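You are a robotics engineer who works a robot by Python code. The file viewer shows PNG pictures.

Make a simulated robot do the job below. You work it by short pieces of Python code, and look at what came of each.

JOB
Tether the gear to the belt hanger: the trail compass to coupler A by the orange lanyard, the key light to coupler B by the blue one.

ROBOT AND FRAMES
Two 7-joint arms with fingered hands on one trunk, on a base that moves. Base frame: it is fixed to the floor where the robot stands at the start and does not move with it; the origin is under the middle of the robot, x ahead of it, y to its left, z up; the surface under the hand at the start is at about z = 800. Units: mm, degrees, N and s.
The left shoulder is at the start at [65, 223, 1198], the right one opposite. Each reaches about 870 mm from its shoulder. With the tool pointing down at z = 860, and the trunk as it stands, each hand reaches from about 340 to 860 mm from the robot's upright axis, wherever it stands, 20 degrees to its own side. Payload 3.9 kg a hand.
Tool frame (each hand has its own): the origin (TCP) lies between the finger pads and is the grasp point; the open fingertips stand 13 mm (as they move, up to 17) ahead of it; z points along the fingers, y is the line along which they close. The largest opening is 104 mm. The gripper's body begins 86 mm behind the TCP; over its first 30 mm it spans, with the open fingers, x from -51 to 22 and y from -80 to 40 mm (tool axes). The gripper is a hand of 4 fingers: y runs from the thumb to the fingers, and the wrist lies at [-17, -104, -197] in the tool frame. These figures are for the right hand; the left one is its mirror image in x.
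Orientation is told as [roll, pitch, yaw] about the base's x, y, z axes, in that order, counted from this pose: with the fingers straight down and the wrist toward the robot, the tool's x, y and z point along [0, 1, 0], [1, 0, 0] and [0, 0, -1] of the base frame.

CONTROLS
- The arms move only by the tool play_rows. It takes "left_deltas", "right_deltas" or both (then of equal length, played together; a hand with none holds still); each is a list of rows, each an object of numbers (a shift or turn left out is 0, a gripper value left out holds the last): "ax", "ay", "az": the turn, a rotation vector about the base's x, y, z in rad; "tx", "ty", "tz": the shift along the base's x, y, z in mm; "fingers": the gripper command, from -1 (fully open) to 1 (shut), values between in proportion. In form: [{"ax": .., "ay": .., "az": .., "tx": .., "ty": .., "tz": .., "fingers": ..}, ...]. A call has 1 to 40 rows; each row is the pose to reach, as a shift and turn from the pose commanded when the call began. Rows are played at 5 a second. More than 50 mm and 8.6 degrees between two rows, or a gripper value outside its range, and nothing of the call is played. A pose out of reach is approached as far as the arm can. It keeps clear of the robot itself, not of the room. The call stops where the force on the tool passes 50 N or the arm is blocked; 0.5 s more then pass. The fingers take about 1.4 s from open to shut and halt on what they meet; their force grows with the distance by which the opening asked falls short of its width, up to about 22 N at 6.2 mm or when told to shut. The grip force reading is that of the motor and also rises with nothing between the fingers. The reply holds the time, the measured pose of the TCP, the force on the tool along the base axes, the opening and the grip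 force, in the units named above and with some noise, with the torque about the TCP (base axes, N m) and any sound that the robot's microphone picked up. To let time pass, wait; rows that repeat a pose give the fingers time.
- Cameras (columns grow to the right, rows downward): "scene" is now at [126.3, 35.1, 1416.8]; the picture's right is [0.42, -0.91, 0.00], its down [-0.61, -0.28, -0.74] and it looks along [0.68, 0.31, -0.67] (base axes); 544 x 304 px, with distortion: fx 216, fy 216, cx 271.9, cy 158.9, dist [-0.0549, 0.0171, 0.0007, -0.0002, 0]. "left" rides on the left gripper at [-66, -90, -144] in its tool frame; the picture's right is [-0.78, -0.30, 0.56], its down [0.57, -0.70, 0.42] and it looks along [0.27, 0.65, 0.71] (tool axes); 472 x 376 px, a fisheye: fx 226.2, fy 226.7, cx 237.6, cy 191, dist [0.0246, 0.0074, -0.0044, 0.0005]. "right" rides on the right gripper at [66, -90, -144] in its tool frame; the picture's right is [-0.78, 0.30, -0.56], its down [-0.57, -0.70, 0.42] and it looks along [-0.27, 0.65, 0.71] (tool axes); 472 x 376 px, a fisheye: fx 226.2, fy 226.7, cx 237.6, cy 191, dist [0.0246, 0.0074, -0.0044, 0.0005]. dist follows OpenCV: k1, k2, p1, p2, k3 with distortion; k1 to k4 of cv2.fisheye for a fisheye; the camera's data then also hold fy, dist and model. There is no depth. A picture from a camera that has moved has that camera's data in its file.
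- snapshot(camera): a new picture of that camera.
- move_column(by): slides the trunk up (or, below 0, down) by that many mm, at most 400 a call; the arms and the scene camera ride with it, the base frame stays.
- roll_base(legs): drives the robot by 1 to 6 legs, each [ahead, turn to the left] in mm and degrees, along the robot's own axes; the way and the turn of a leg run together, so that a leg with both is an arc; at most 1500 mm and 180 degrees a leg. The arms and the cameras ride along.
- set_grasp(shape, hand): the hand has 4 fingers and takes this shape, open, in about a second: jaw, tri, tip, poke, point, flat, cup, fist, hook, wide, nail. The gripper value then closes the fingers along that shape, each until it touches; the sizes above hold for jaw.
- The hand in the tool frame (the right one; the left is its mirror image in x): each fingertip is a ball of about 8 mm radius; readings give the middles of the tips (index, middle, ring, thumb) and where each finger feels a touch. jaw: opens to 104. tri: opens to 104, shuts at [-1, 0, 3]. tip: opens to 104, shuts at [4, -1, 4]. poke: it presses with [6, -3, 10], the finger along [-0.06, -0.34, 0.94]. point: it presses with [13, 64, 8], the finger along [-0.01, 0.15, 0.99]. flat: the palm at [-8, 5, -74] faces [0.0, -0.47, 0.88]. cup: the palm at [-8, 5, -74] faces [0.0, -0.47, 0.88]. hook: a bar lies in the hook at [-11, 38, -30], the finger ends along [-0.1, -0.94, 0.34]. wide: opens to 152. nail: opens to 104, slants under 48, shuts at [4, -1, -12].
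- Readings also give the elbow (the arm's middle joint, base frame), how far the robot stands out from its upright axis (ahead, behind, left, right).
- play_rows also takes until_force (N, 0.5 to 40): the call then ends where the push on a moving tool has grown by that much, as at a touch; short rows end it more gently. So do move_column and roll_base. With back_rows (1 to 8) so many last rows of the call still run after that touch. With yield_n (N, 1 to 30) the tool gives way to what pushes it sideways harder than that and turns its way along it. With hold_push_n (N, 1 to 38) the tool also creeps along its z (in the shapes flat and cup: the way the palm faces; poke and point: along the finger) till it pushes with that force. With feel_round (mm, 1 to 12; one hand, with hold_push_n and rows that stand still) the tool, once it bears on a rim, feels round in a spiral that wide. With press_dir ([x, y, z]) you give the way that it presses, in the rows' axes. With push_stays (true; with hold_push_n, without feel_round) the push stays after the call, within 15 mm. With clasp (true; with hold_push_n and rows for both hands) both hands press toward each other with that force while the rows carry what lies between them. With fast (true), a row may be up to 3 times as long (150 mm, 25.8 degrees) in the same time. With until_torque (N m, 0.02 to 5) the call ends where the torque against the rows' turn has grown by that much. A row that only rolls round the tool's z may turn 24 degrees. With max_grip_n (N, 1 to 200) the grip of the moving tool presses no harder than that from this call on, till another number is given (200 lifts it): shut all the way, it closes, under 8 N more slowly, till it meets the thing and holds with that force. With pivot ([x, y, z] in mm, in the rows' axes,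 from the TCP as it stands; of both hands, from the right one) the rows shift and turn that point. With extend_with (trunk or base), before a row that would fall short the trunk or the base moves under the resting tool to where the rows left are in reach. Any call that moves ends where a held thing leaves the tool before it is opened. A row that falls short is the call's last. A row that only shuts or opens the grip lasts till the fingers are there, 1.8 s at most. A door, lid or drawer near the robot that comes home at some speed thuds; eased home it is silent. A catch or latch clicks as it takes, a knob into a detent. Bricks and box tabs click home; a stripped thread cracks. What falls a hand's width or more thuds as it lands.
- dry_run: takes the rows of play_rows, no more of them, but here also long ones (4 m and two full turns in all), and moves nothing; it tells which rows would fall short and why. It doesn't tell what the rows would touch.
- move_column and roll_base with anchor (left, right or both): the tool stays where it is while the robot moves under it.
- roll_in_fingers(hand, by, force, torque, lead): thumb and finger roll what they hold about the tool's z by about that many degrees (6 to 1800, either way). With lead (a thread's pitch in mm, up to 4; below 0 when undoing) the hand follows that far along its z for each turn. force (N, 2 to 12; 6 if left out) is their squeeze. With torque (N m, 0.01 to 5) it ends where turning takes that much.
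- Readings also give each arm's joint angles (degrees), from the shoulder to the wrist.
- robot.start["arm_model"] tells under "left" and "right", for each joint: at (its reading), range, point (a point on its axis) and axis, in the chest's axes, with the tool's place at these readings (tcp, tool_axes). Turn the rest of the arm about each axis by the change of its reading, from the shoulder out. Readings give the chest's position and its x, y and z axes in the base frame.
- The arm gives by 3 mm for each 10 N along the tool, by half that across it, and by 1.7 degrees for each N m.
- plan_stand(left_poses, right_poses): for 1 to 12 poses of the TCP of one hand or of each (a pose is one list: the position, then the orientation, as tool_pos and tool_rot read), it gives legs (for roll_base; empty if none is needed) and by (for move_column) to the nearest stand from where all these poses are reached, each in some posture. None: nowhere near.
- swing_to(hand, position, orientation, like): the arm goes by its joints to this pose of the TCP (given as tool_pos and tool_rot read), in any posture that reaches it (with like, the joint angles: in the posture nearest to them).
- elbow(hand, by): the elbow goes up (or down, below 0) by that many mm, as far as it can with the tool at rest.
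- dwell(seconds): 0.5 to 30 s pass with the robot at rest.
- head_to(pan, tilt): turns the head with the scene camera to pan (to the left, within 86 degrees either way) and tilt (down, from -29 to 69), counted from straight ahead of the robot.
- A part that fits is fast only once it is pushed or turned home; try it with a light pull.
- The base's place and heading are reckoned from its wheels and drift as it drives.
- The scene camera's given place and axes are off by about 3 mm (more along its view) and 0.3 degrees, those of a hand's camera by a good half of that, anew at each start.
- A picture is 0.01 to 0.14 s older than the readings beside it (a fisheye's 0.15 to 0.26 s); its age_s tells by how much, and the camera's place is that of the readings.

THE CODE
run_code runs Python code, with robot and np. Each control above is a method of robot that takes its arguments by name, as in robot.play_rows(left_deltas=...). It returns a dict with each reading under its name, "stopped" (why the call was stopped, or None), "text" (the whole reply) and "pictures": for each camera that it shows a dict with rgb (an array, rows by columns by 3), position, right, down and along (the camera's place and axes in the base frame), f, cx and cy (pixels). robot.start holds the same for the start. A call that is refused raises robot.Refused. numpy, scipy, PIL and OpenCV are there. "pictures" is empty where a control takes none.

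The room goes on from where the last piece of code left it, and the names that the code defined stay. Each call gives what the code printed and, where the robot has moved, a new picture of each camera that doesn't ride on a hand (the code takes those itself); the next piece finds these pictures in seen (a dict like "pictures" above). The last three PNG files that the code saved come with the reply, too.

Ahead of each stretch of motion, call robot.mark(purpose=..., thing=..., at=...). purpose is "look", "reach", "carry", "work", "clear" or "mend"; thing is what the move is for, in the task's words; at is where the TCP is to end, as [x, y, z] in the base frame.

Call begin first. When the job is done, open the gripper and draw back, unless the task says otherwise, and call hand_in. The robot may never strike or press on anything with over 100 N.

Request:
begin()

```text
The code runs in /workdir/runs/start0.
time: 0.0
left_tool_pos: [422.1, 448.1, 1146.9]
left_tool_rot: [-0.1, 0.1, 0.0]
left_wrist_force: [-0.3, -0.2, 0.8]
left_moment: [-0.01, -0.01, 0.04]
left_finger_gap: 103.8
left_grasp_force: 0.0
left_shape: jaw
left_fingertips: [[-11.7, 58.1, 2.6], [11.0, 59.6, 3.5], [34.9, 60.4, 0.6], [-0.2, -60.1, 1.0]]
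left_joint angles: [-15.2, 70.8, 48.4, 129.3, 80.8, -92.7, 21.1]
left_elbow: [43.2, 501.6, 1123.2]
right_tool_pos: [536.3, 94.5, 1048.6]
right_tool_rot: [0.0, 0.0, -0.1]
right_wrist_force: [-0.8, 0.4, -0.1]
right_moment: [-0.01, 0.01, -0.01]
right_finger_gap: 103.5
right_grasp_force: 0.1
right_shape: jaw
right_fingertips: [[13.1, 58.8, 2.8], [-11.1, 59.6, 3.9], [-34.6, 59.0, 0.2], [0.5, -59.8, 0.2]]
right_joint angles: [92.2, 33.1, -69.7, 91.4, -119.3, 85.7, -102.7]
right_elbow: [376.8, -261.4, 1253.1]
trunk travel left (down, up): [-650.0, 290.0]
robot x, y, heading: [-0.6, -3.7, -0.1]
stands out: [613.0, 235.0, 572.0, 320.0]
chest position: [-1.2, 0.1, 1196.8]
chest axes: [[1.0, 0.0, -0.0002], [0.0, 1.0, -0.0002], [0.0002, 0.0002, 1.0]]
head pan, tilt: [24.6, 41.9]
at 0 s; pictures: scene
```

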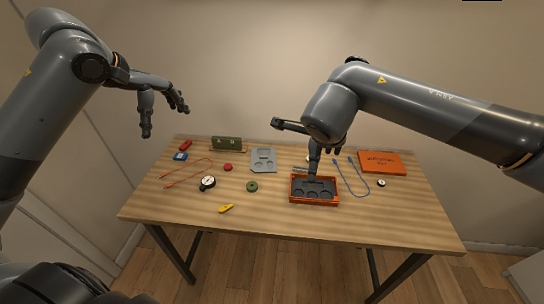

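```python
from PIL import Image
import cv2, json
print(robot.start.keys())
print(robot.start['arm_model'])
def save(p,name,scale=3,crop=None):
    im=Image.fromarray(p['rgb'])
    if crop: im=im.crop(crop)
    im=im.resize((int(im.width*scale),int(im.height*scale)),Image.LANCZOS)
    im.save(name)
P={}
for c in ['scene','left','right']:
    r=robot.snapshot(camera=c)
    P[c]=r['pictures'][c]
    print({k:v for k,v in P[c].items() if k!='rgb'})
save(P['scene'],'s.png',5,(130,110,430,250))
save(P['left'],'l.png',2.5)
save(P['right'],'r.png',2.5)
```

```text
dict_keys(['stopped', 'text', 'time', 'left_tool_pos', 'left_tool_rot', 'left_wrist_force', 'left_moment', 'left_finger_gap', 'left_grasp_force', 'left_shape', 'left_fingertips', 'left_joint angles', 'left_elbow', 'right_tool_pos', 'right_tool_rot', 'right_wrist_force', 'right_moment', 'right_finger_gap', 'right_grasp_force', 'right_shape', 'right_fingertips', 'right_joint angles', 'right_elbow', 'trunk travel left (down, up)', 'robot x, y, heading', 'stands out', 'chest position', 'chest axes', 'head pan, tilt', 'pictures', 'arm_model'])
{'left': {'at': [-15.18, 70.84, 48.36, 129.33, 80.76, -92.65, 21.14], 'range': [[-66.0, 170.0], [-23.0, 147.0], [-147.0, 147.0], [2.0, 144.0], [-164.0, 164.0], [-115.0, 115.0], [-172.0, 172.0]], 'point': [[69.8, 153.3, 0.1], [64.4, 222.6, 0.8], [51.0, 304.0, -25.9], [43.4, 503.0, -72.9], [133.0, 491.1, -5.0], [316.7, 464.9, 146.9], [349.8, 464.9, 102.9]], 'axis': [[0.0, -0.9553, -0.2957], [0.9651, 0.0774, -0.25], [0.1552, -0.9385, 0.3084], [0.5812, -0.1657, -0.7967], [-0.7162, 0.3606, -0.5975], [-0.288, -0.9326, -0.2177], [-0.6019, -0.0005, 0.7986]], 'slides': [False, False, False, False, False, False, False], 'tcp': [421.2, 448.2, -49.7], 'tool_axes': [[-0.0001, 1.0, 0.0006], [1.0,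 0.0001, 0.0001], [0.0001, 0.0006, -1.0]]}, 'right': {'at': [92.17, 33.13, -69.67, 91.42, -119.28, 85.67, -102.7], 'range': [[-66.0, 170.0], [-23.0, 147.0], [-147.0, 147.0], [2.0, 144.0], [-164.0, 164.0], [-115.0, 115.0], [-172.0, 172.0]], 'point': [[69.8, -153.7, 0.1], [90.3, -217.0, 20.4], [173.7, -238.8, 30.5], [375.5, -260.9, 56.2], [428.3, -161.6, 67.5], [431.4, 77.4, 48.0], [464.5, 77.4, 4.1]], 'axis': [[0.0, -0.9554, 0.2954], [0.038, -0.2951, -0.9547], [0.9609, -0.2516, 0.1161], [-0.131, -0.0435, 0.9904], [0.2203, 0.9728, 0.0718], [-0.7791, 0.2198, -0.5872], [0.6019, 0.0002, -0.7986]], 'slides': [False, False, False, False, False, False, False], 'tcp': [535.9, 94.2, -148.5], 'tool_axes': [[-0.0001, 1.0, 0.0001], [1.0, 0.0001, 0.0001], [0.0001, 0.0001, -1.0]]}}
{'position': array([ 126.3,   35.1, 1416.8]), 'right': array([ 4.163e-01, -9.092e-01,  1.000e-04]), 'down': array([-0.6071, -0.278 , -0.7444]), 'along': array([ 0.6768,  0.3098, -0.6678]), 'f': 216.0, 'cx': 271.9, 'cy': 158.9, 'fy': 216.0, 'dist': array([-0.0549,  0.0171,  0.0007, -0.0002,  0.    ]), 'model': 'radial', 'age_s': 0.042}
{'position': array([ 331.6,  382.2, 1291.9]), 'right': array([-0.2968, -0.7757, -0.557 ]), 'down': array([-0.7011,  0.573 , -0.4244]), 'along': array([ 0.6483,  0.2646, -0.7139]), 'f': 226.2, 'cx': 237.6, 'cy': 191.0, 'fy': 226.7, 'dist': array([ 0.0246,  0.0074, -0.0044,  0.0005]), 'model': 'fisheye', 'age_s': 0.207}
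{'position': array([ 447.2,  160.9, 1192.6]), 'right': array([ 0.2972, -0.7755,  0.5571]), 'down': array([-0.7018, -0.573 , -0.4231]), 'along': array([ 0.6474, -0.2652, -0.7146]), 'f': 226.2, 'cx': 237.6, 'cy': 191.0, 'fy': 226.7, 'dist': array([ 0.0246,  0.0074, -0.0044,  0.0005]), 'model': 'fisheye', 'age_s': 0.227}
at 0 s; pictures: s.png, l.png, r.png
```

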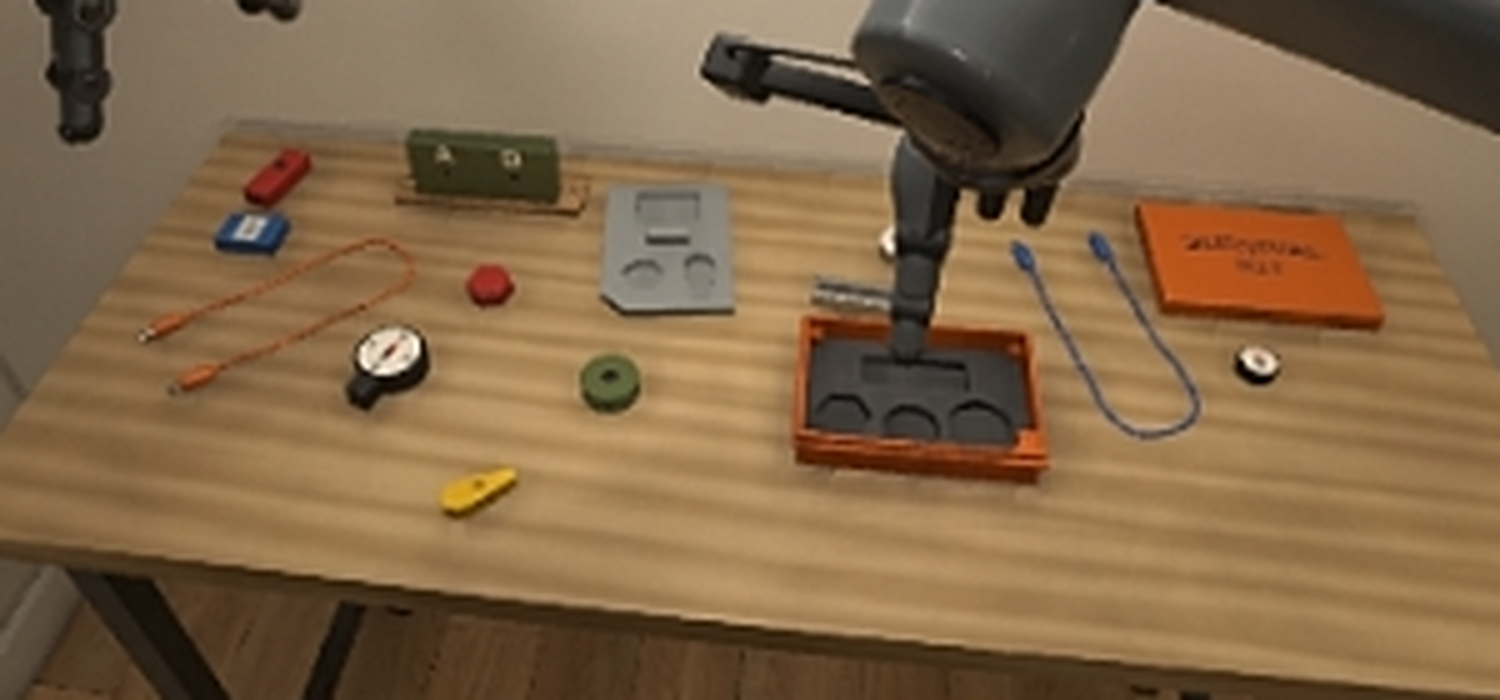

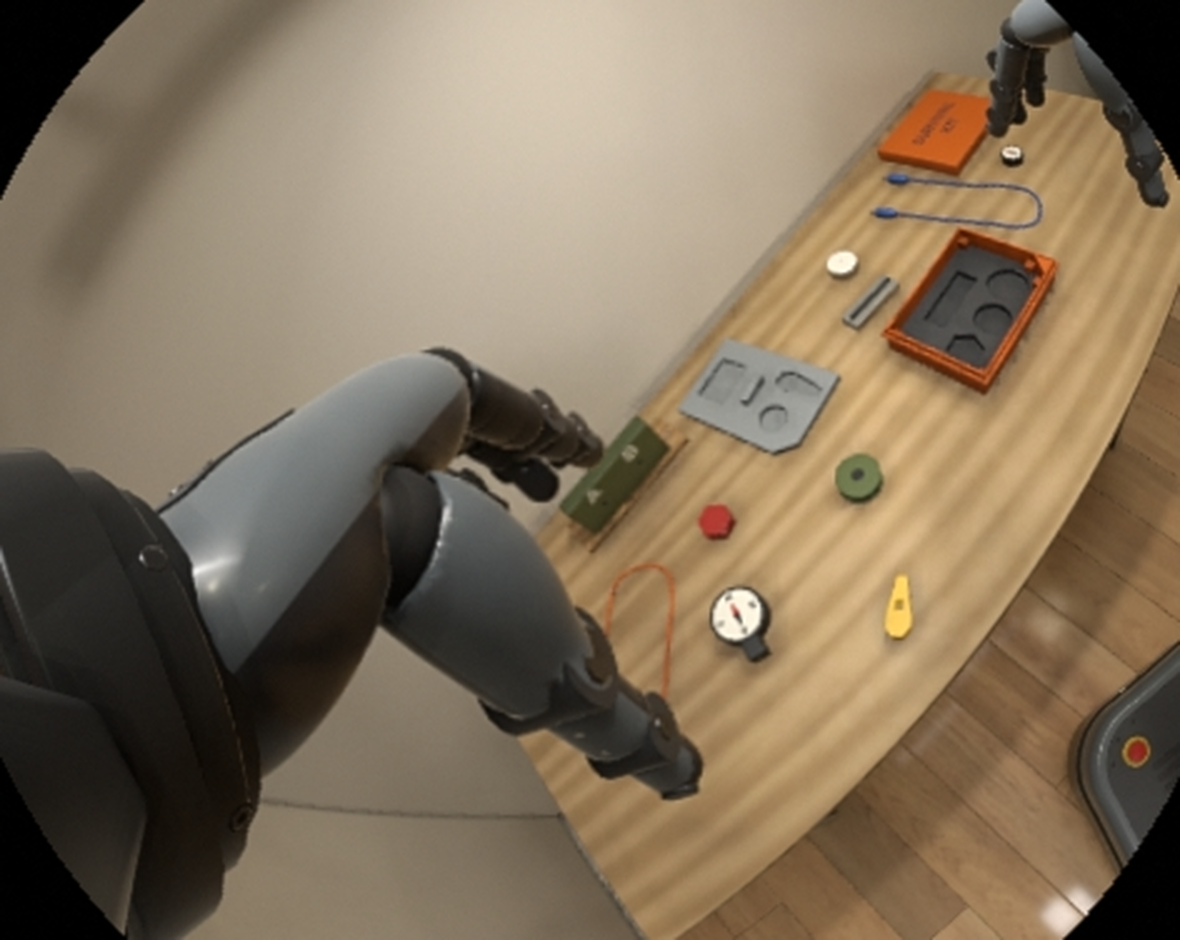

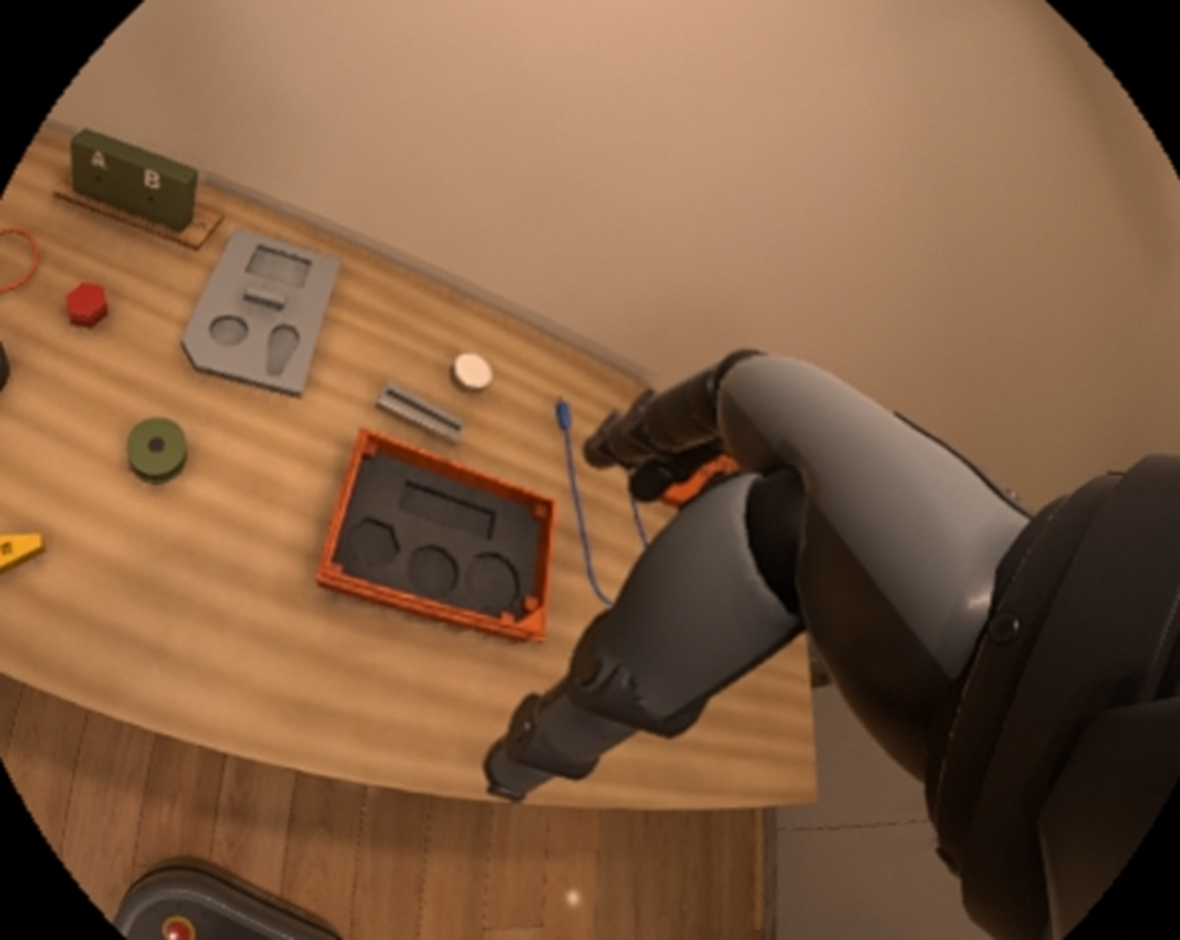

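```python
from scipy.spatial.transform import Rotation as Rot
def Kmat(p): return np.array([[p['f'],0,p['cx']],[0,p.get('fy',p['f']),p['cy']],[0,0,1.]])
def Rcam(p):
    M=np.array([p['right'],p['down'],p['along']],float)
    u,s,vt=np.linalg.svd(M); return u@vt
def proj(p,X):
    X=np.atleast_2d(np.array(X,float)); Xc=(X-p['position'])@Rcam(p).T
    d=np.array(p['dist'],float)
    if p['model']=='fisheye':
        r=np.hypot(Xc[:,0],Xc[:,1]); th=np.arctan2(r,Xc[:,2])
        td=th*(1+d[0]*th**2+d[1]*th**4+d[2]*th**6+d[3]*th**8)
        s=td/np.maximum(r,1e-9); x=Xc[:,0]*s; y=Xc[:,1]*s
    else:
        a=Xc[:,0]/Xc[:,2]; b=Xc[:,1]/Xc[:,2]; r2=a*a+b*b
        k=1+d[0]*r2+d[1]*r2**2+d[4]*r2**3
        x=a*k+2*d[2]*a*b+d[3]*(r2+2*a*a); y=b*k+d[2]*(r2+2*b*b)+2*d[3]*a*b
    return np.stack([p['f']*x+p['cx'],p['fy']*y+p['cy']],1)
def ray(p,uv):
    uv=np.array(uv,float); d=np.array(p['dist'],float)
    if p['model']=='fisheye':
        x=(uv[0]-p['cx'])/p['f']; y=(uv[1]-p['cy'])/p['fy']; td=np.hypot(x,y); th=td
        for i in range(30): th=td/(1+d[0]*th**2+d[1]*th**4+d[2]*th**6+d[3]*th**8)
        v=np.array([x/td*np.sin(th),y/td*np.sin(th),np.cos(th)])
    else:
        n=cv2.undistortPoints(uv.reshape(1,1,2),Kmat(p),d).ravel(); v=np.array([n[0],n[1],1.]); v/=np.linalg.norm(v)
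    return Rcam(p).T@v
def hit(p,uv,z):
    v=ray(p,uv); return p['position']+v*(z-p['position'][2])/v[2]
def tri(obs):
    A=np.zeros((3,3)); b=np.zeros(3)
    for p,uv in obs:
        v=ray(p,uv); M=np.eye(3)-np.outer(v,v); A+=M; b+=M@p['position']
    X=np.linalg.solve(A,b)
    return X,[np.round(proj(p,X)[0]-np.array(uv),2) for p,uv in obs]
def avg(cam,n=8):
    ps=[robot.snapshot(camera=cam)['pictures'][cam] for i in range(n)]
    p=dict(ps[-1]); p['rgb']=np.mean([q['rgb'].astype(float) for q in ps],0).round().astype(np.uint8)
    for k in ['position','right','down','along']: p[k]=np.mean([q[k] for q in ps],0)
    return p
from PIL import ImageDraw
def top(p,x0,x1,y0,y1,z,s=3,name=None,step=50):
    H=int((x1-x0)*s); W=int((y1-y0)*s)
    xs=x1-(np.arange(H)+.5)/s; ys=y1-(np.arange(W)+.5)/s
    Y,X=np.meshgrid(ys,xs); uv=proj(p,np.stack([X.ravel(),Y.ravel(),np.full(X.size,z)],1)).astype(np.float32)
    im=cv2.remap(p['rgb'],uv[:,0].reshape(H,W),uv[:,1].reshape(H,W),cv2.INTER_CUBIC)
    im=Image.fromarray(im); d=ImageDraw.Draw(im,'RGBA')
    for x in range(int(np.ceil(x0/step)*step),int(x1)+1,step):
        d.line([(0,(x1-x)*s),(W,(x1-x)*s)],fill=(0,255,255,60)); d.text((2,(x1-x)*s),str(x),fill=(255,255,255,255))
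    for y in range(int(np.ceil(y0/step)*step),int(y1)+1,step):
        d.line([((y1-y)*s,0),((y1-y)*s,H)],fill=(0,255,255,60)); d.text(((y1-y)*s+2,2),str(y),fill=(255,255,255,255))
    if name: im.save(name)
    return im
def zoom(p,box,s,name=None,step=10,pts=None,gamma=1.0):
    u0,v0,u1,v1=box
    W=int((u1-u0)*s);H=int((v1-v0)*s)
    U,V=np.meshgrid(u0+np.arange(W)/s,v0+np.arange(H)/s)
    a=cv2.remap(p['rgb'],U.astype(np.float32),V.astype(np.float32),cv2.INTER_LANCZOS4)
    if gamma!=1: a=(255*(a/255.)**gamma).astype(np.uint8)
    im=Image.fromarray(a); d=ImageDraw.Draw(im,'RGBA')
    for u in range(int(np.ceil(u0/step)*step),int(u1)+1,step):
        d.line([((u-u0)*s,0),((u-u0)*s,H)],fill=(0,255,255,35)); d.text(((u-u0)*s+2,2),str(u),fill=(255,255,255,255))
    for v in range(int(np.ceil(v0/step)*step),int(v1)+1,step):
        d.line([(0,(v-v0)*s),(W,(v-v0)*s)],fill=(0,255,255,35)); d.text((2,(v-v0)*s),str(v),fill=(255,255,255,255))
    if pts is not None:
        for q in proj(p,pts):
            x,y=(q[0]-u0)*s,(q[1]-v0)*s; d.ellipse([x-2,y-2,x+2,y+2],fill=(255,0,255,255))
    if name: im.save(name)
    return im
P0={c:avg(c,12) for c in ['scene','left','right']}
print(robot.snapshot(camera='scene')['text'])
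top(P0['scene'],300,950,-350,900,800,1.3,'t1.png')
top(P0['left'],300,950,-350,900,800,1.3,'t2.png')
zoom(P0['scene'],(150,128,270,220),12,'z.png')
```

```text
taken
at 0 s; pictures: t1.png, t2.png, z.png
```

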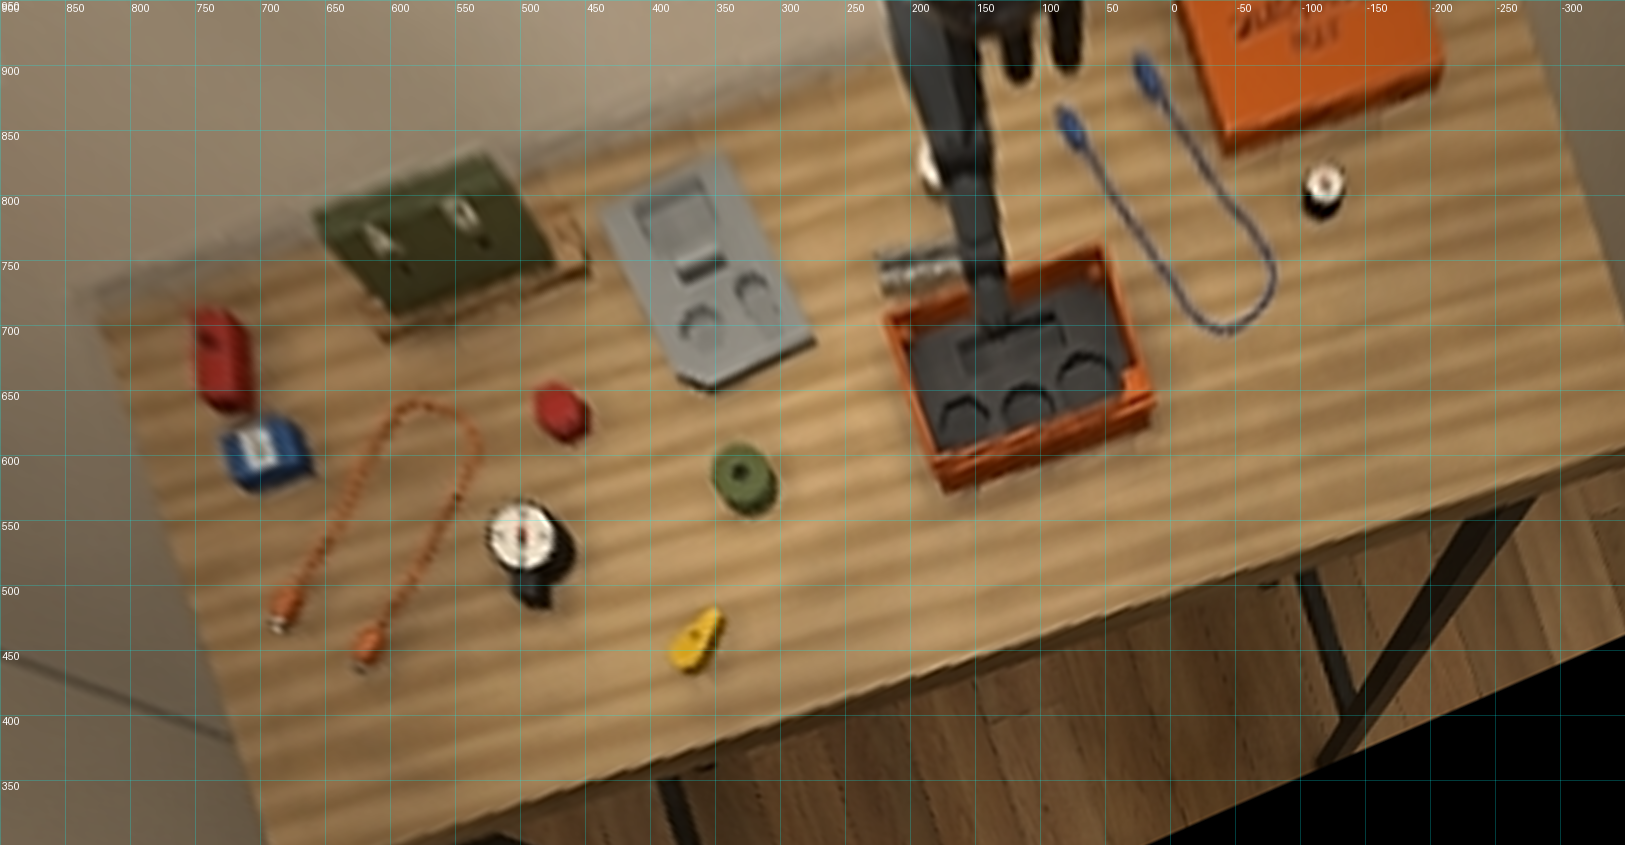

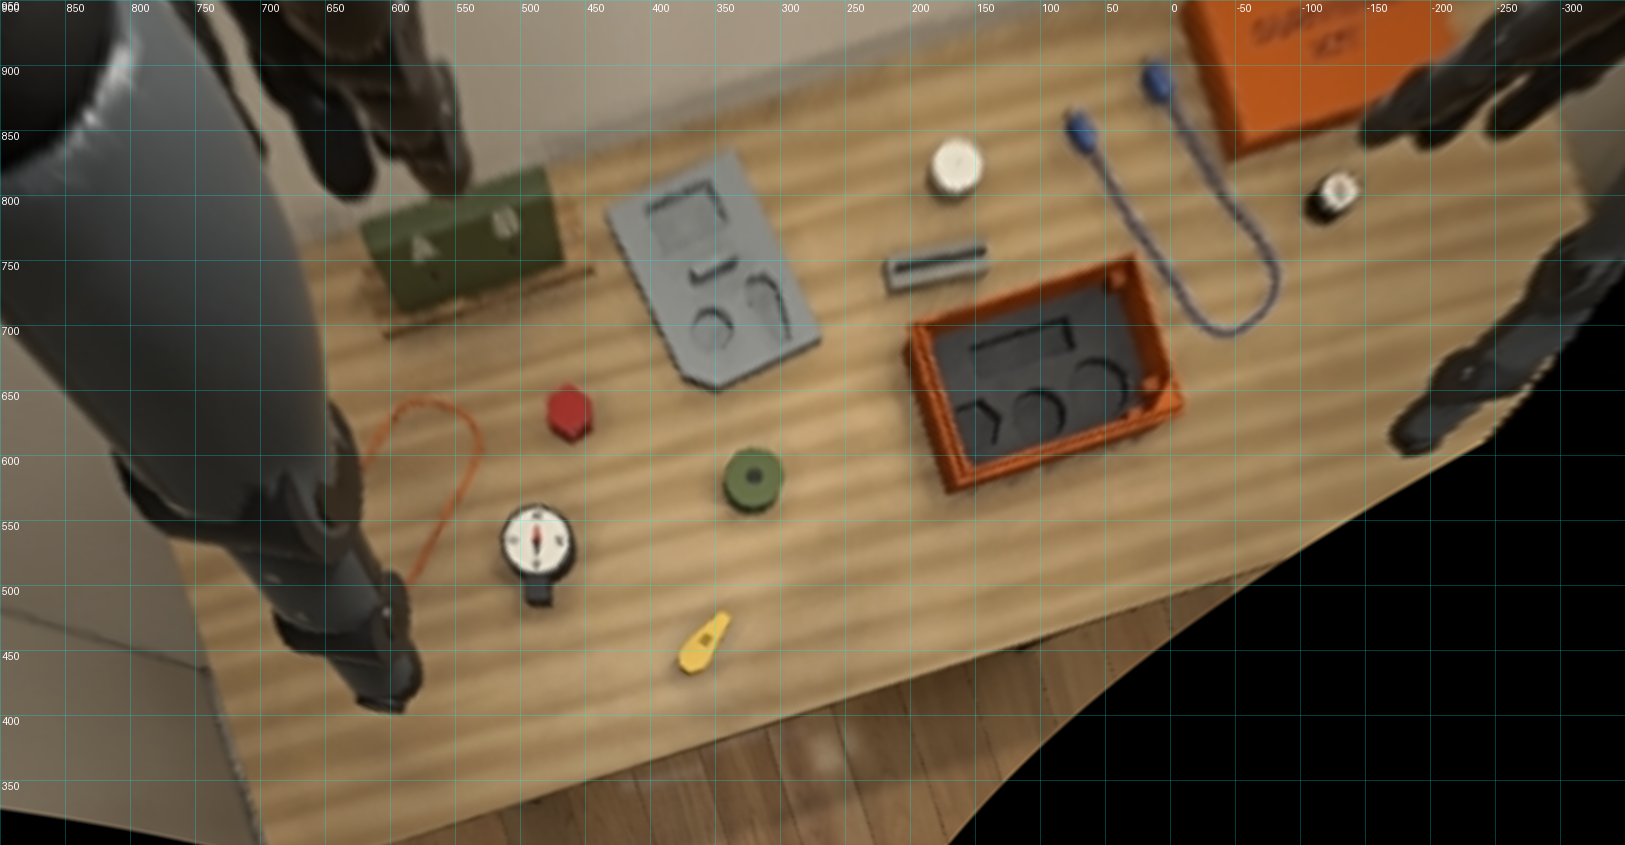

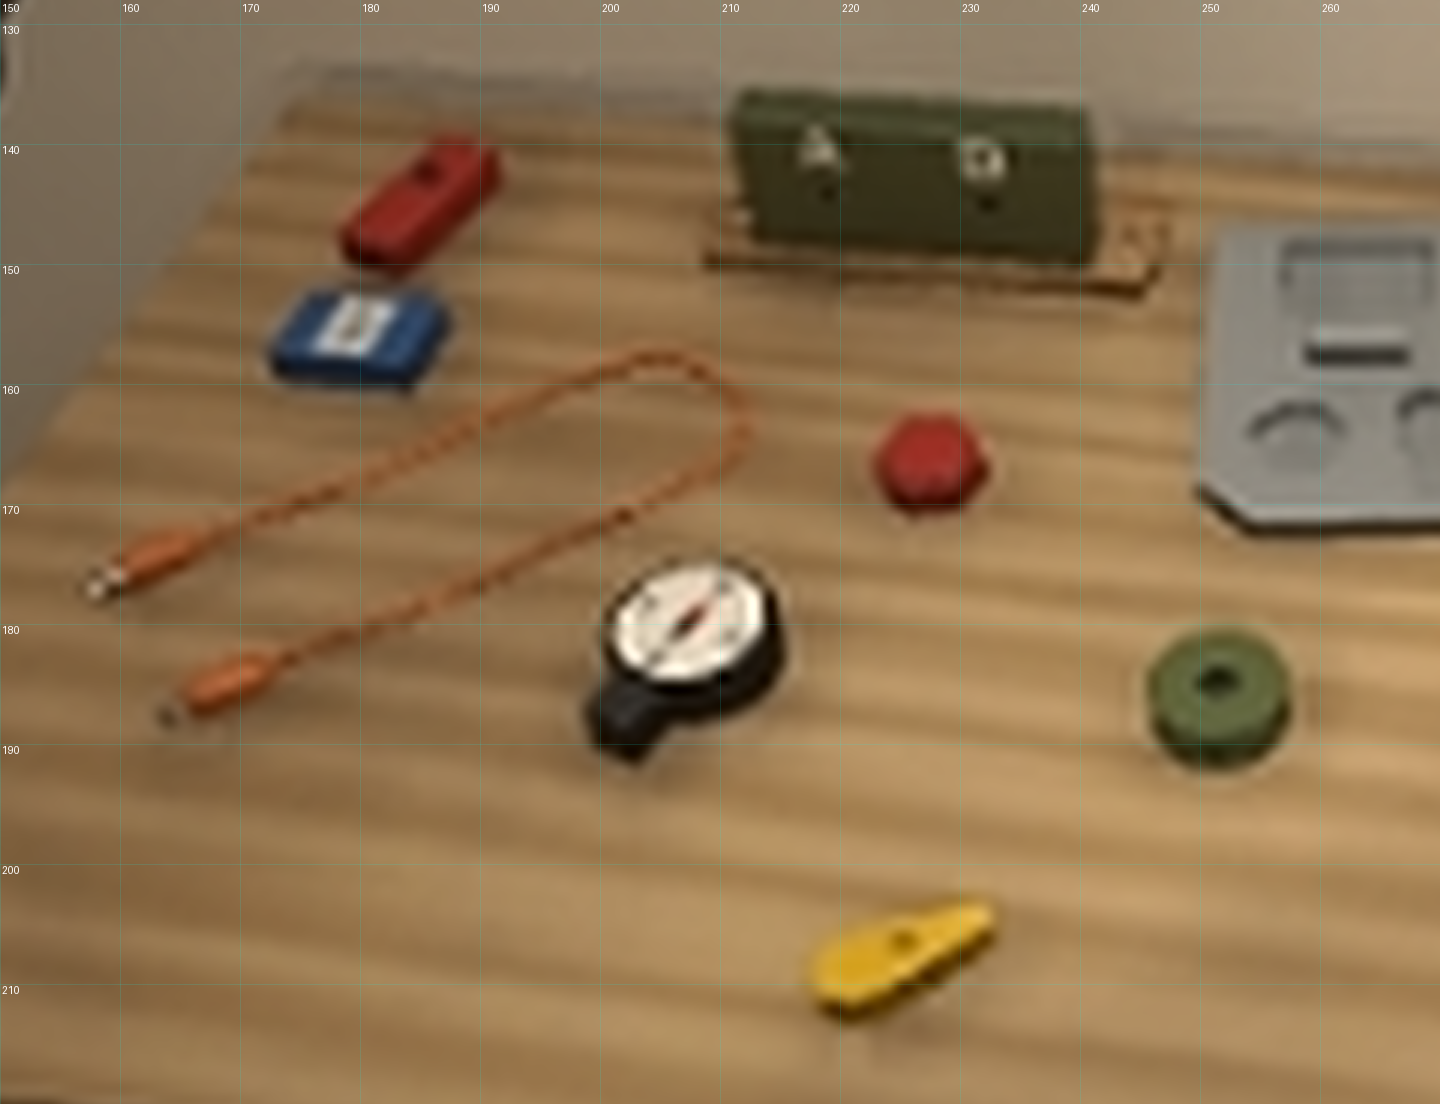

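```python
zoom(P0['scene'],(0,0,544,304),3,'a.png',step=20,gamma=0.7)
zoom(P0['right'],(0,230,340,376),4,'b.png',step=20,gamma=0.7)
zoom(P0['left'],(200,150,472,376),4,'c.png',step=20,gamma=0.7)
```

```text
at 0 s; pictures: a.png, b.png, c.png
```

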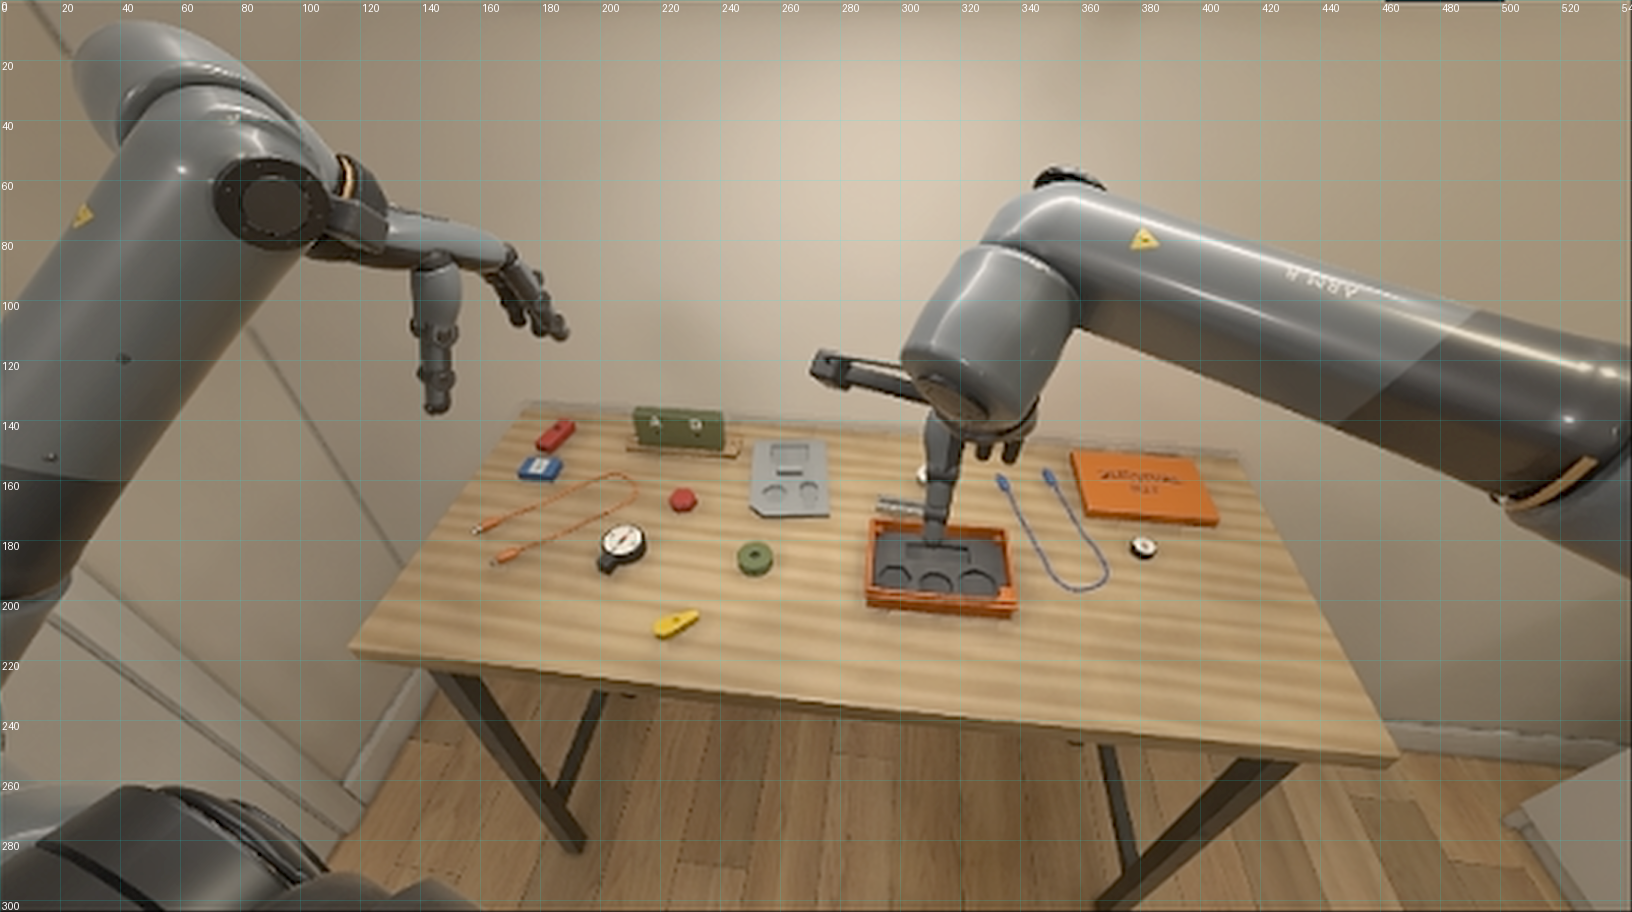

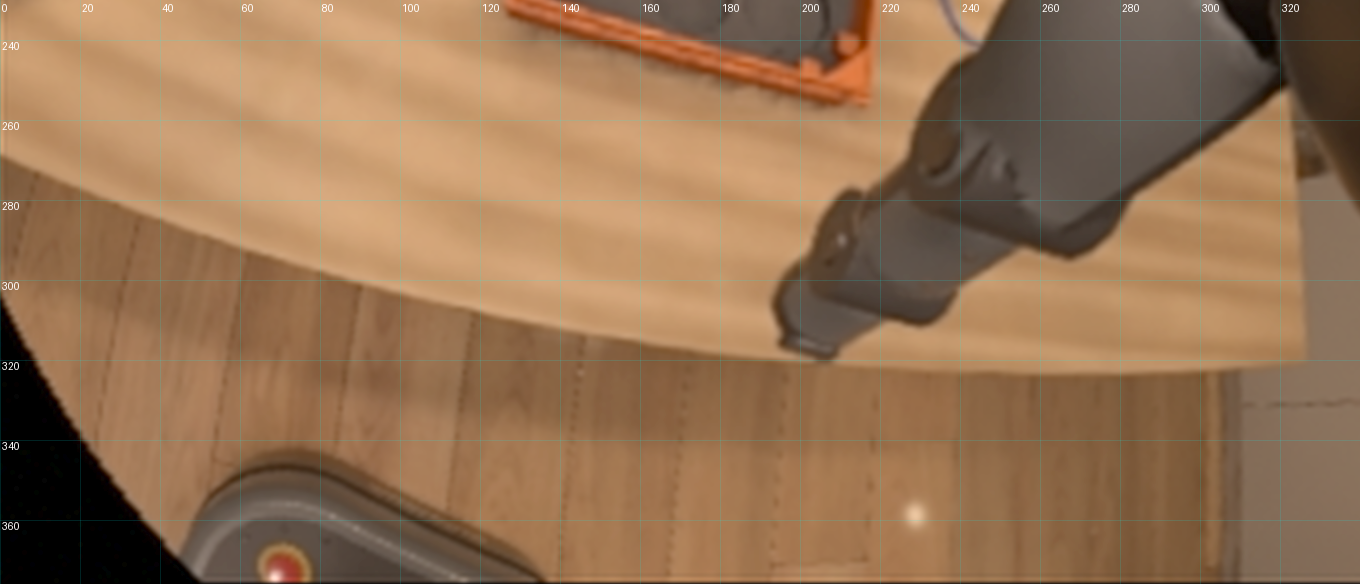

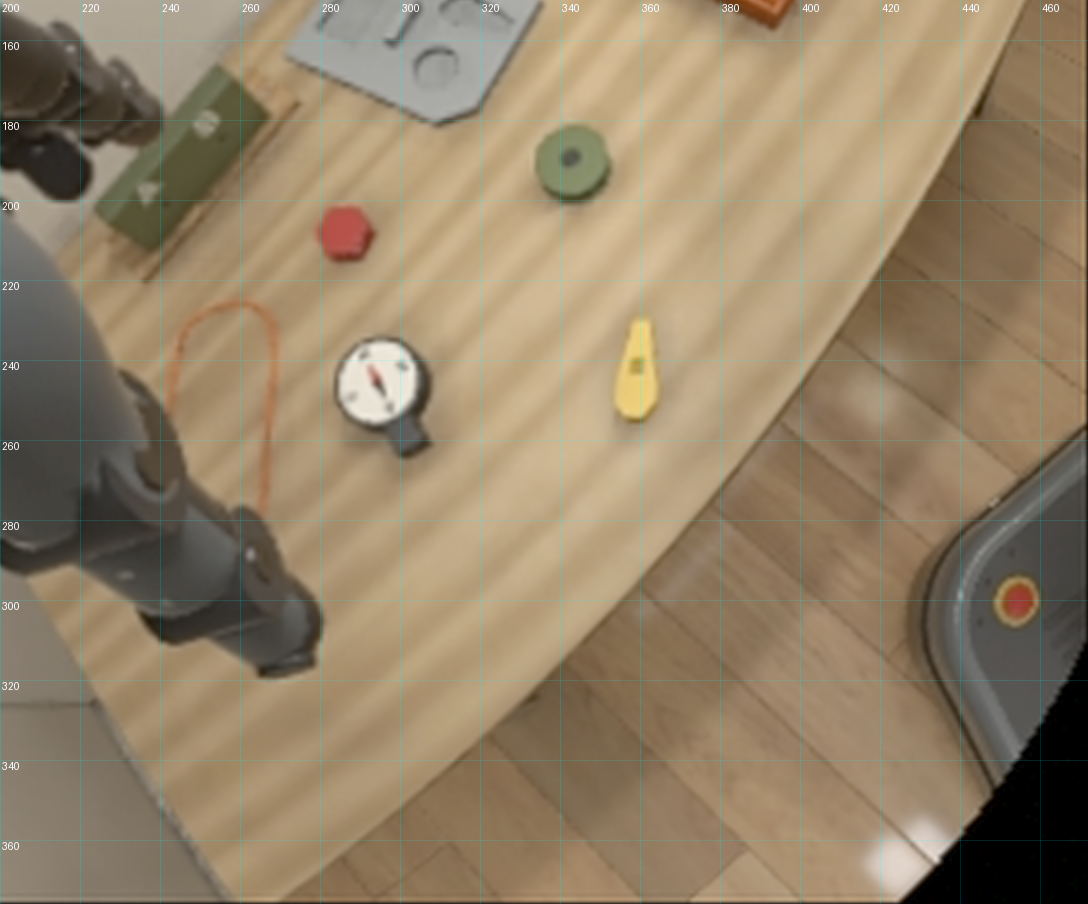

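```python
np.set_printoptions(precision=1,suppress=True,linewidth=200)
S=P0['scene']
c1=hit(S,(116.5,215),800); c2=hit(S,(466,252),800); c3=hit(S,(174.5,136.5),800); c4=hit(S,(412,152.5),800)
print(c1,c2,c3,c4)
TH=np.arctan2(-(c1-c2)[0],(c1-c2)[1]); print(np.degrees(TH))
def tf(X): 
    X=np.array(X,float); return np.array([X[0]*np.cos(TH)+X[1]*np.sin(TH),-X[0]*np.sin(TH)+X[1]*np.cos(TH),X[2]])
def ft(X): 
    X=np.array(X,float); return np.array([X[0]*np.cos(TH)-X[1]*np.sin(TH),X[0]*np.sin(TH)+X[1]*np.cos(TH),X[2]])
print([tf(c) for c in (c1,c2,c3,c4)])
for n,uv in dict(legL=(194,284),legL2=(188,284),wallL1=(122,268),wallL2=(110,286),wallL3=(145,230),wallB=(500,251),wallB2=(470,249),cab=(502,274)).items(): print(n,tf(hit(S,uv,0)))
print('estop',tri([(P0['left'],(454,300)),(P0['right'],(70.5,373))]))
for uv in [(431,303),(448,276),(470,258),(447,343),(436,288),(434,320)]: print(hit(P0['left'],uv,230),hit(P0['left'],uv,100))
print('A',tri([(S,(218.3,140.3)),(P0['left'],(237,198)),(P0['right'],(39.3,63.5))]))
print('B',tri([(S,(231.8,141.3)),(P0['left'],(251.5,181)),(P0['right'],(60.5,71.5))]))
print('holeA',tri([(S,(218.9,143.8)),(P0['right'],(39.5,71.3))]))
print('holeB',tri([(S,(232.3,144.8)),(P0['right'],(60.2,79.3))]))
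print('compass',tri([(S,(207.4,179.8)),(P0['left'],(294.2,245.3))]))
print('spool',tri([(S,(251.4,184.6)),(P0['left'],(342.5,189.4)),(P0['right'],(62.2,177.5))]))
zoom(P0['right'],(10,40,110,110),14,'b.png',gamma=0.7)
```

```text
[274.  681.5 800. ] [ 615.8 -374.7  800. ] [702.5 823.4 800. ] [1055.2 -236.7  800. ]
17.93020129461481
[array([470.5, 564.1, 800. ]), array([ 470.5, -546.1,  800. ]), array([921.9, 567.2, 800. ]), array([ 931.1, -550.1,  800. ])]
legL [519.8 514.2   0. ]
legL2 [515.  550.5   0. ]
wallL1 [ 547.8 1011.2   -0. ]
wallL2 [ 439.9 1019.1    0. ]
wallL3 [ 820.5 1007.8   -0. ]
wallB [  943.4 -1487.6     0. ]
wallB2 [  936.1 -1287.1     0. ]
cab [  785.9 -1398.6     0. ]
estop (array([146.8, 121.9, 263.2]), [array([0.1, 0. ]), array([-0. , -0.1])])
[192.4 203.4 230. ] [175.4 181.5 100. ]
[240.4  82.7 230. ] [229.2  46.  100. ]
[236.2 -43.9 230. ] [224.5 -96.1 100. ]
[  4.7 222.5 230. ] [-35.3 203.  100. ]
[231.9 153.5 230. ] [219.7 125.5 100. ]
[123.7 226.5 230. ] [ 98.3 207.5 100. ]
A (array([709.3, 554.4, 854.8]), [array([0.5, 0.1]), array([-0.2,  0.3]), array([-0.5, -0.3])])
B (array([726.9, 497.4, 855.2]), [array([0.4, 0.1]), array([-0.1,  0.2]), array([-0.4, -0.3])])
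holeA (array([718.9, 566.1, 823.3]), [array([0.1, 0.4]), array([-0. , -0.8])])
holeB (array([734.1, 504.6, 826.9]), [array([0.2, 0.4]), array([-0.1, -0.8])])
compass (array([525. , 483.2, 819.7]), [array([ 0.2, -0.2]), array([0.1, 0.4])])
spool (array([574.9, 322.2, 816.8]), [array([0.3, 0. ]), array([-0. ,  0.1]), array([-0.4, -0.2])])
at 0 s; pictures: b.png
```

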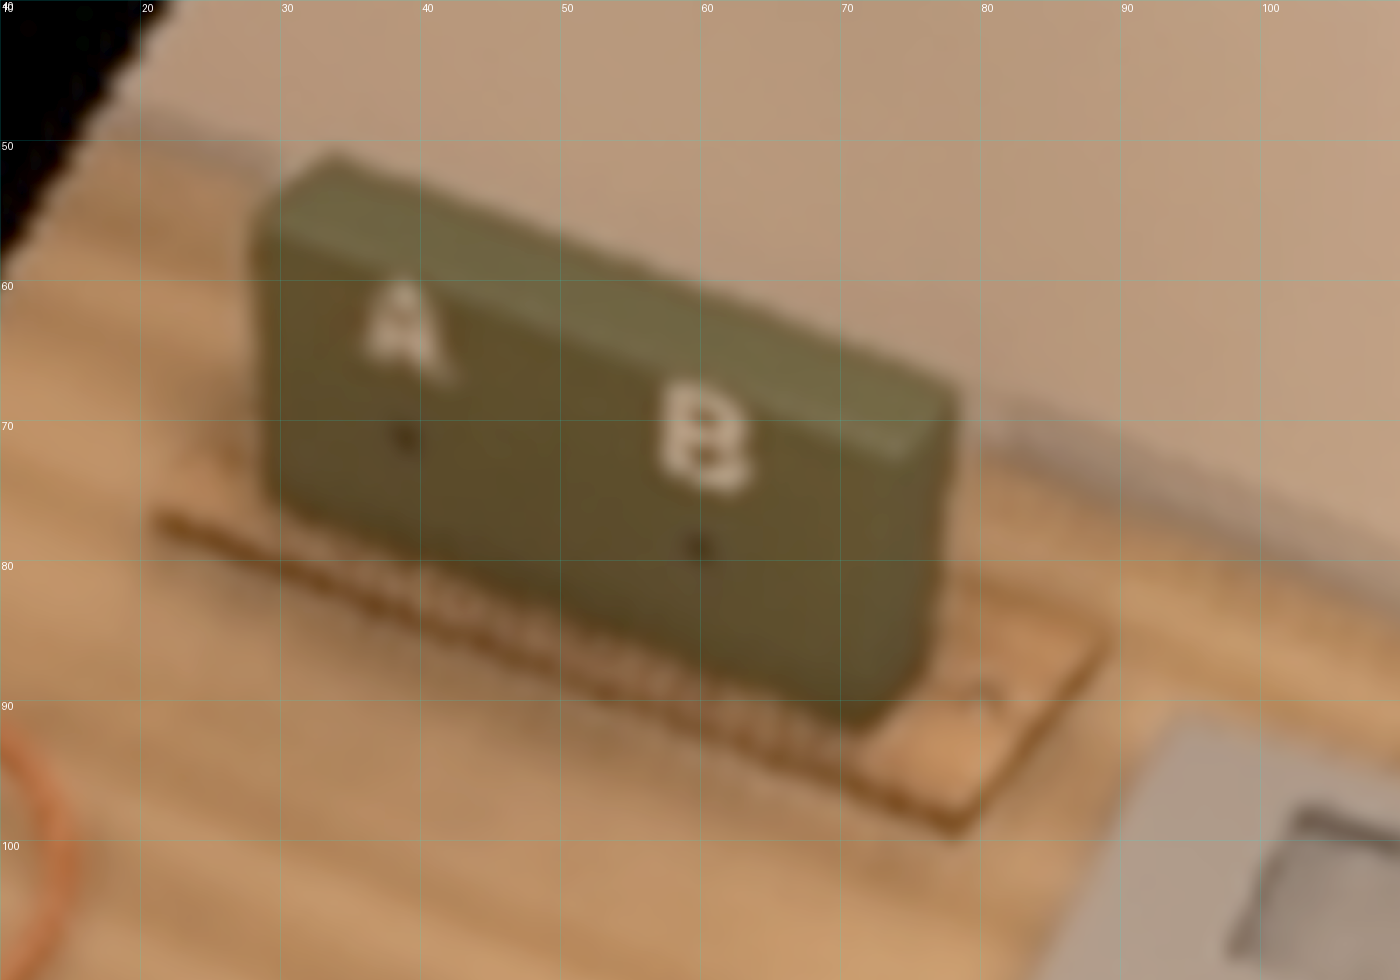

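```python
from scipy.optimize import least_squares
AM=robot.start['arm_model']
R0=np.array([[0,1,0],[1,0,0],[0,0,-1.]]).T
def rpy2R(rpy): return Rot.from_euler('xyz',rpy,degrees=True).as_matrix()@R0
def R2rpy(R): return Rot.from_matrix(R@R0.T).as_euler('xyz',degrees=True)
def Rz(a): return Rot.from_euler('z',a,degrees=True).as_matrix()
def rod(a,t):
    K=np.array([[0,-a[2],a[1]],[a[2],0,-a[0]],[-a[1],a[0],0]]); return np.eye(3)+np.sin(t)*K+(1-np.cos(t))*K@K
def fk(h,q):
    m=AM[h]; R=np.eye(3); t=np.zeros(3); pts=[]; axs=[]
    for i in range(7):
        a=np.array(m['axis'][i]); a/=np.linalg.norm(a); p=np.array(m['point'][i])
        pts.append(R@p+t); axs.append(R@a)
        Ri=rod(a,np.radians(q[i]-m['at'][i])); t=t+R@(p-Ri@p); R=R@Ri
    return R@np.array(m['tcp'])+t, R@np.array(m['tool_axes']).T, np.array(pts), np.array(axs)
def ik(h,p,R,q0,w=0.02,qref=None):
    lo,hi=np.array(AM[h]['range']).T
    if qref is None: qref=q0
    def f(q):
        P_,R_,_,_=fk(h,q); return np.r_[P_-p,200*Rot.from_matrix(R_@R.T).as_rotvec(),w*(q-qref)]
    s=least_squares(f,np.clip(q0,lo+3.1,hi-3.1),bounds=(lo+3,hi-3),max_nfev=60)
    return s.x,np.linalg.norm(s.fun[:6])
def plugR(h,d,tilt):
    # pin toward heading d on the ring-finger side, fingers leaning toward d by tilt
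    psi=d+90 if h=='right' else d-90
    dv=np.array([np.cos(np.radians(d)),np.sin(np.radians(d)),0]); ax=np.cross([0,0,-1],dv)
    return rod(ax,np.radians(tilt))@rpy2R([0,0,psi])
def sols(h,p,R,st,n=12,seed=0):
    rng=np.random.default_rng(seed); lo,hi=np.array(AM[h]['range']).T
    Rb=Rz(st[2]); pc=Rb.T@(np.array(p,float)-np.array([st[0],st[1],st[3]])); Rc=Rb.T@R
    out=[]
    for i in range(n):
        q,e=ik(h,pc,Rc,lo+(hi-lo)*rng.uniform(.15,.85,7),qref=(lo+hi)/2)
        if e<2 and not any(np.abs(q-o).max()<15 for o in out): out.append(q)
    return out
st=(250,110,0,1150)
poses=dict(L1=('left',(663,506,808),plugR('left',137,45)),L2=('left',(835,320,835),plugR('left',0,45)),L3=('left',(617,452,808),plugR('left',137,45)),
 R1=('right',(648,298,812),rpy2R([0,0,72])),L5=('left',(833,-187,808),plugR('left',12,45)),R3=('right',(851,-256,808),plugR('right',12,45)),
 L7=('left',(851,487,812),rpy2R([0,0,-96])),L4=('left',(620,250,920),plugR('left',-18,45)),R4=('right',(640,200,920),plugR('right',30,45)))
for k,(h,p,R) in poses.items():
    print(k)
    for q in sols(h,p,R,st): print('   ',q,'elbow',fk(h,q)[2][3]+[st[0],st[1],st[3]])
```

```text
L1
    [  51.3   74.2  -86.6  120.9   41.6 -112.    97.4] elbow [ 479.3  580.  1116.6]
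    [   1.4   11.7  -11.3  103.2  -45.5 -108.5   29. ] elbow [356.3 385.3 866.5]
    [  77.6   71.2 -104.4  104.3 -125.7  100.4  -92.7] elbow [ 527.1  549.7 1183. ]
L2
    [ 47.6  82.1 -82.  107.4  -8.3   5.6  22.3] elbow [ 448.1  597.8 1136.9]
    [ 34.9  78.3 -63.4 100.6 -45.1  14.3  54.8] elbow [ 435.9  598.5 1104.2]
    [ 20.2  69.2 -39.6  97.2 -70.7  26.2  71.3] elbow [ 414.9  590.3 1050. ]
    [  91.3   78.  -116.5  104.9 -161.    -7.6 -164.6] elbow [ 504.8  558.2 1231.9]
    [ 15.8  68.3 -34.8 117.8  69.6 -28.6 -66.6] elbow [ 402.   590.8 1041.5]
L3
    [  -6.     6.2  -18.   110.4  -53.6 -112.    30. ] elbow [316.6 355.3 860.4]
    [  86.4   63.9 -115.4  111.6 -116.9  101.3  -78.7] elbow [ 556.9  518.4 1200.1]
    [  69.6   70.5 -107.5  130.7   53.8 -112.   115.1] elbow [ 519.3  556.7 1153.4]
R1
    [ 66.2  25.2 -86.7 109.7  43.1 -49.   37.3] elbow [ 605.1 -154.  1054.4]
    [ 41.5  15.1 -67.4 107.8  35.1 -66.8  16. ] elbow [ 533.  -137.   945.2]
    [  35.1    9.2  -47.    93.7 -139.6   70.7  169. ] elbow [ 511.3 -118.   925.2]
    [  91.7   23.1  -99.5   90.9 -102.5   28.  -156.2] elbow [ 631.1 -106.4 1174. ]
L5
    [ 52.1 -16.7 -65.7  49.7  -4.9 -43.4   1.2] elbow [521.2 193.1 980.7]
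    [ 104.5  -17.4 -121.5   40.  -114.3   24.3 -152.3] elbow [ 560.1  136.4 1159.2]
R3
    [ 26.5  74.4 -52.8  71.4 -26.2  49.8  19.9] elbow [ 424.  -376.9 1076.8]
    [ 89.   11.7 144.   86.5 122.  100.1 -28.6] elbow [ 629.5 -106.4 1138.7]
    [  11.6   40.8    7.3   87.4   88.3  -76.6 -121.5] elbow [ 405.8 -301.5  944.7]
L7
    [ 57.6  53.6 -71.   27.5 -49.7  88.1  60.3] elbow [ 552.9  509.5 1083.6]
    [ 86.2  22.9 142.   52.3  86.3  95.   26.2] elbow [ 624.   384.6 1142.2]
    [  64.6   15.9   65.9   34.9  -11.1 -112.  -121.3] elbow [ 605.2  382.5 1059.1]
    [  44.2   36.4   -1.5   50.9   69.2 -106.1  -96.2] elbow [ 545.9  473.2 1016.1]
L4
    [-39.7 100.4   5.9 140.1 -39.8  15.7  43.1] elbow [ 309.6  618.7 1198.6]
R4
    [  35.5   43.6  -46.7  124.2 -114.4   50.1  112.8] elbow [ 504.4 -277.6  988.4]
    [ 25.5  37.2 -53.3 141.   41.1 -59.4 -51.7] elbow [ 465.  -258.   940.4]
    [ 109.4   52.3 -106.3  129.8 -151.2   12.8 -160.9] elbow [ 580.5 -219.4 1291.4]
at 0 s; pictures: none, as the robot has not moved
```

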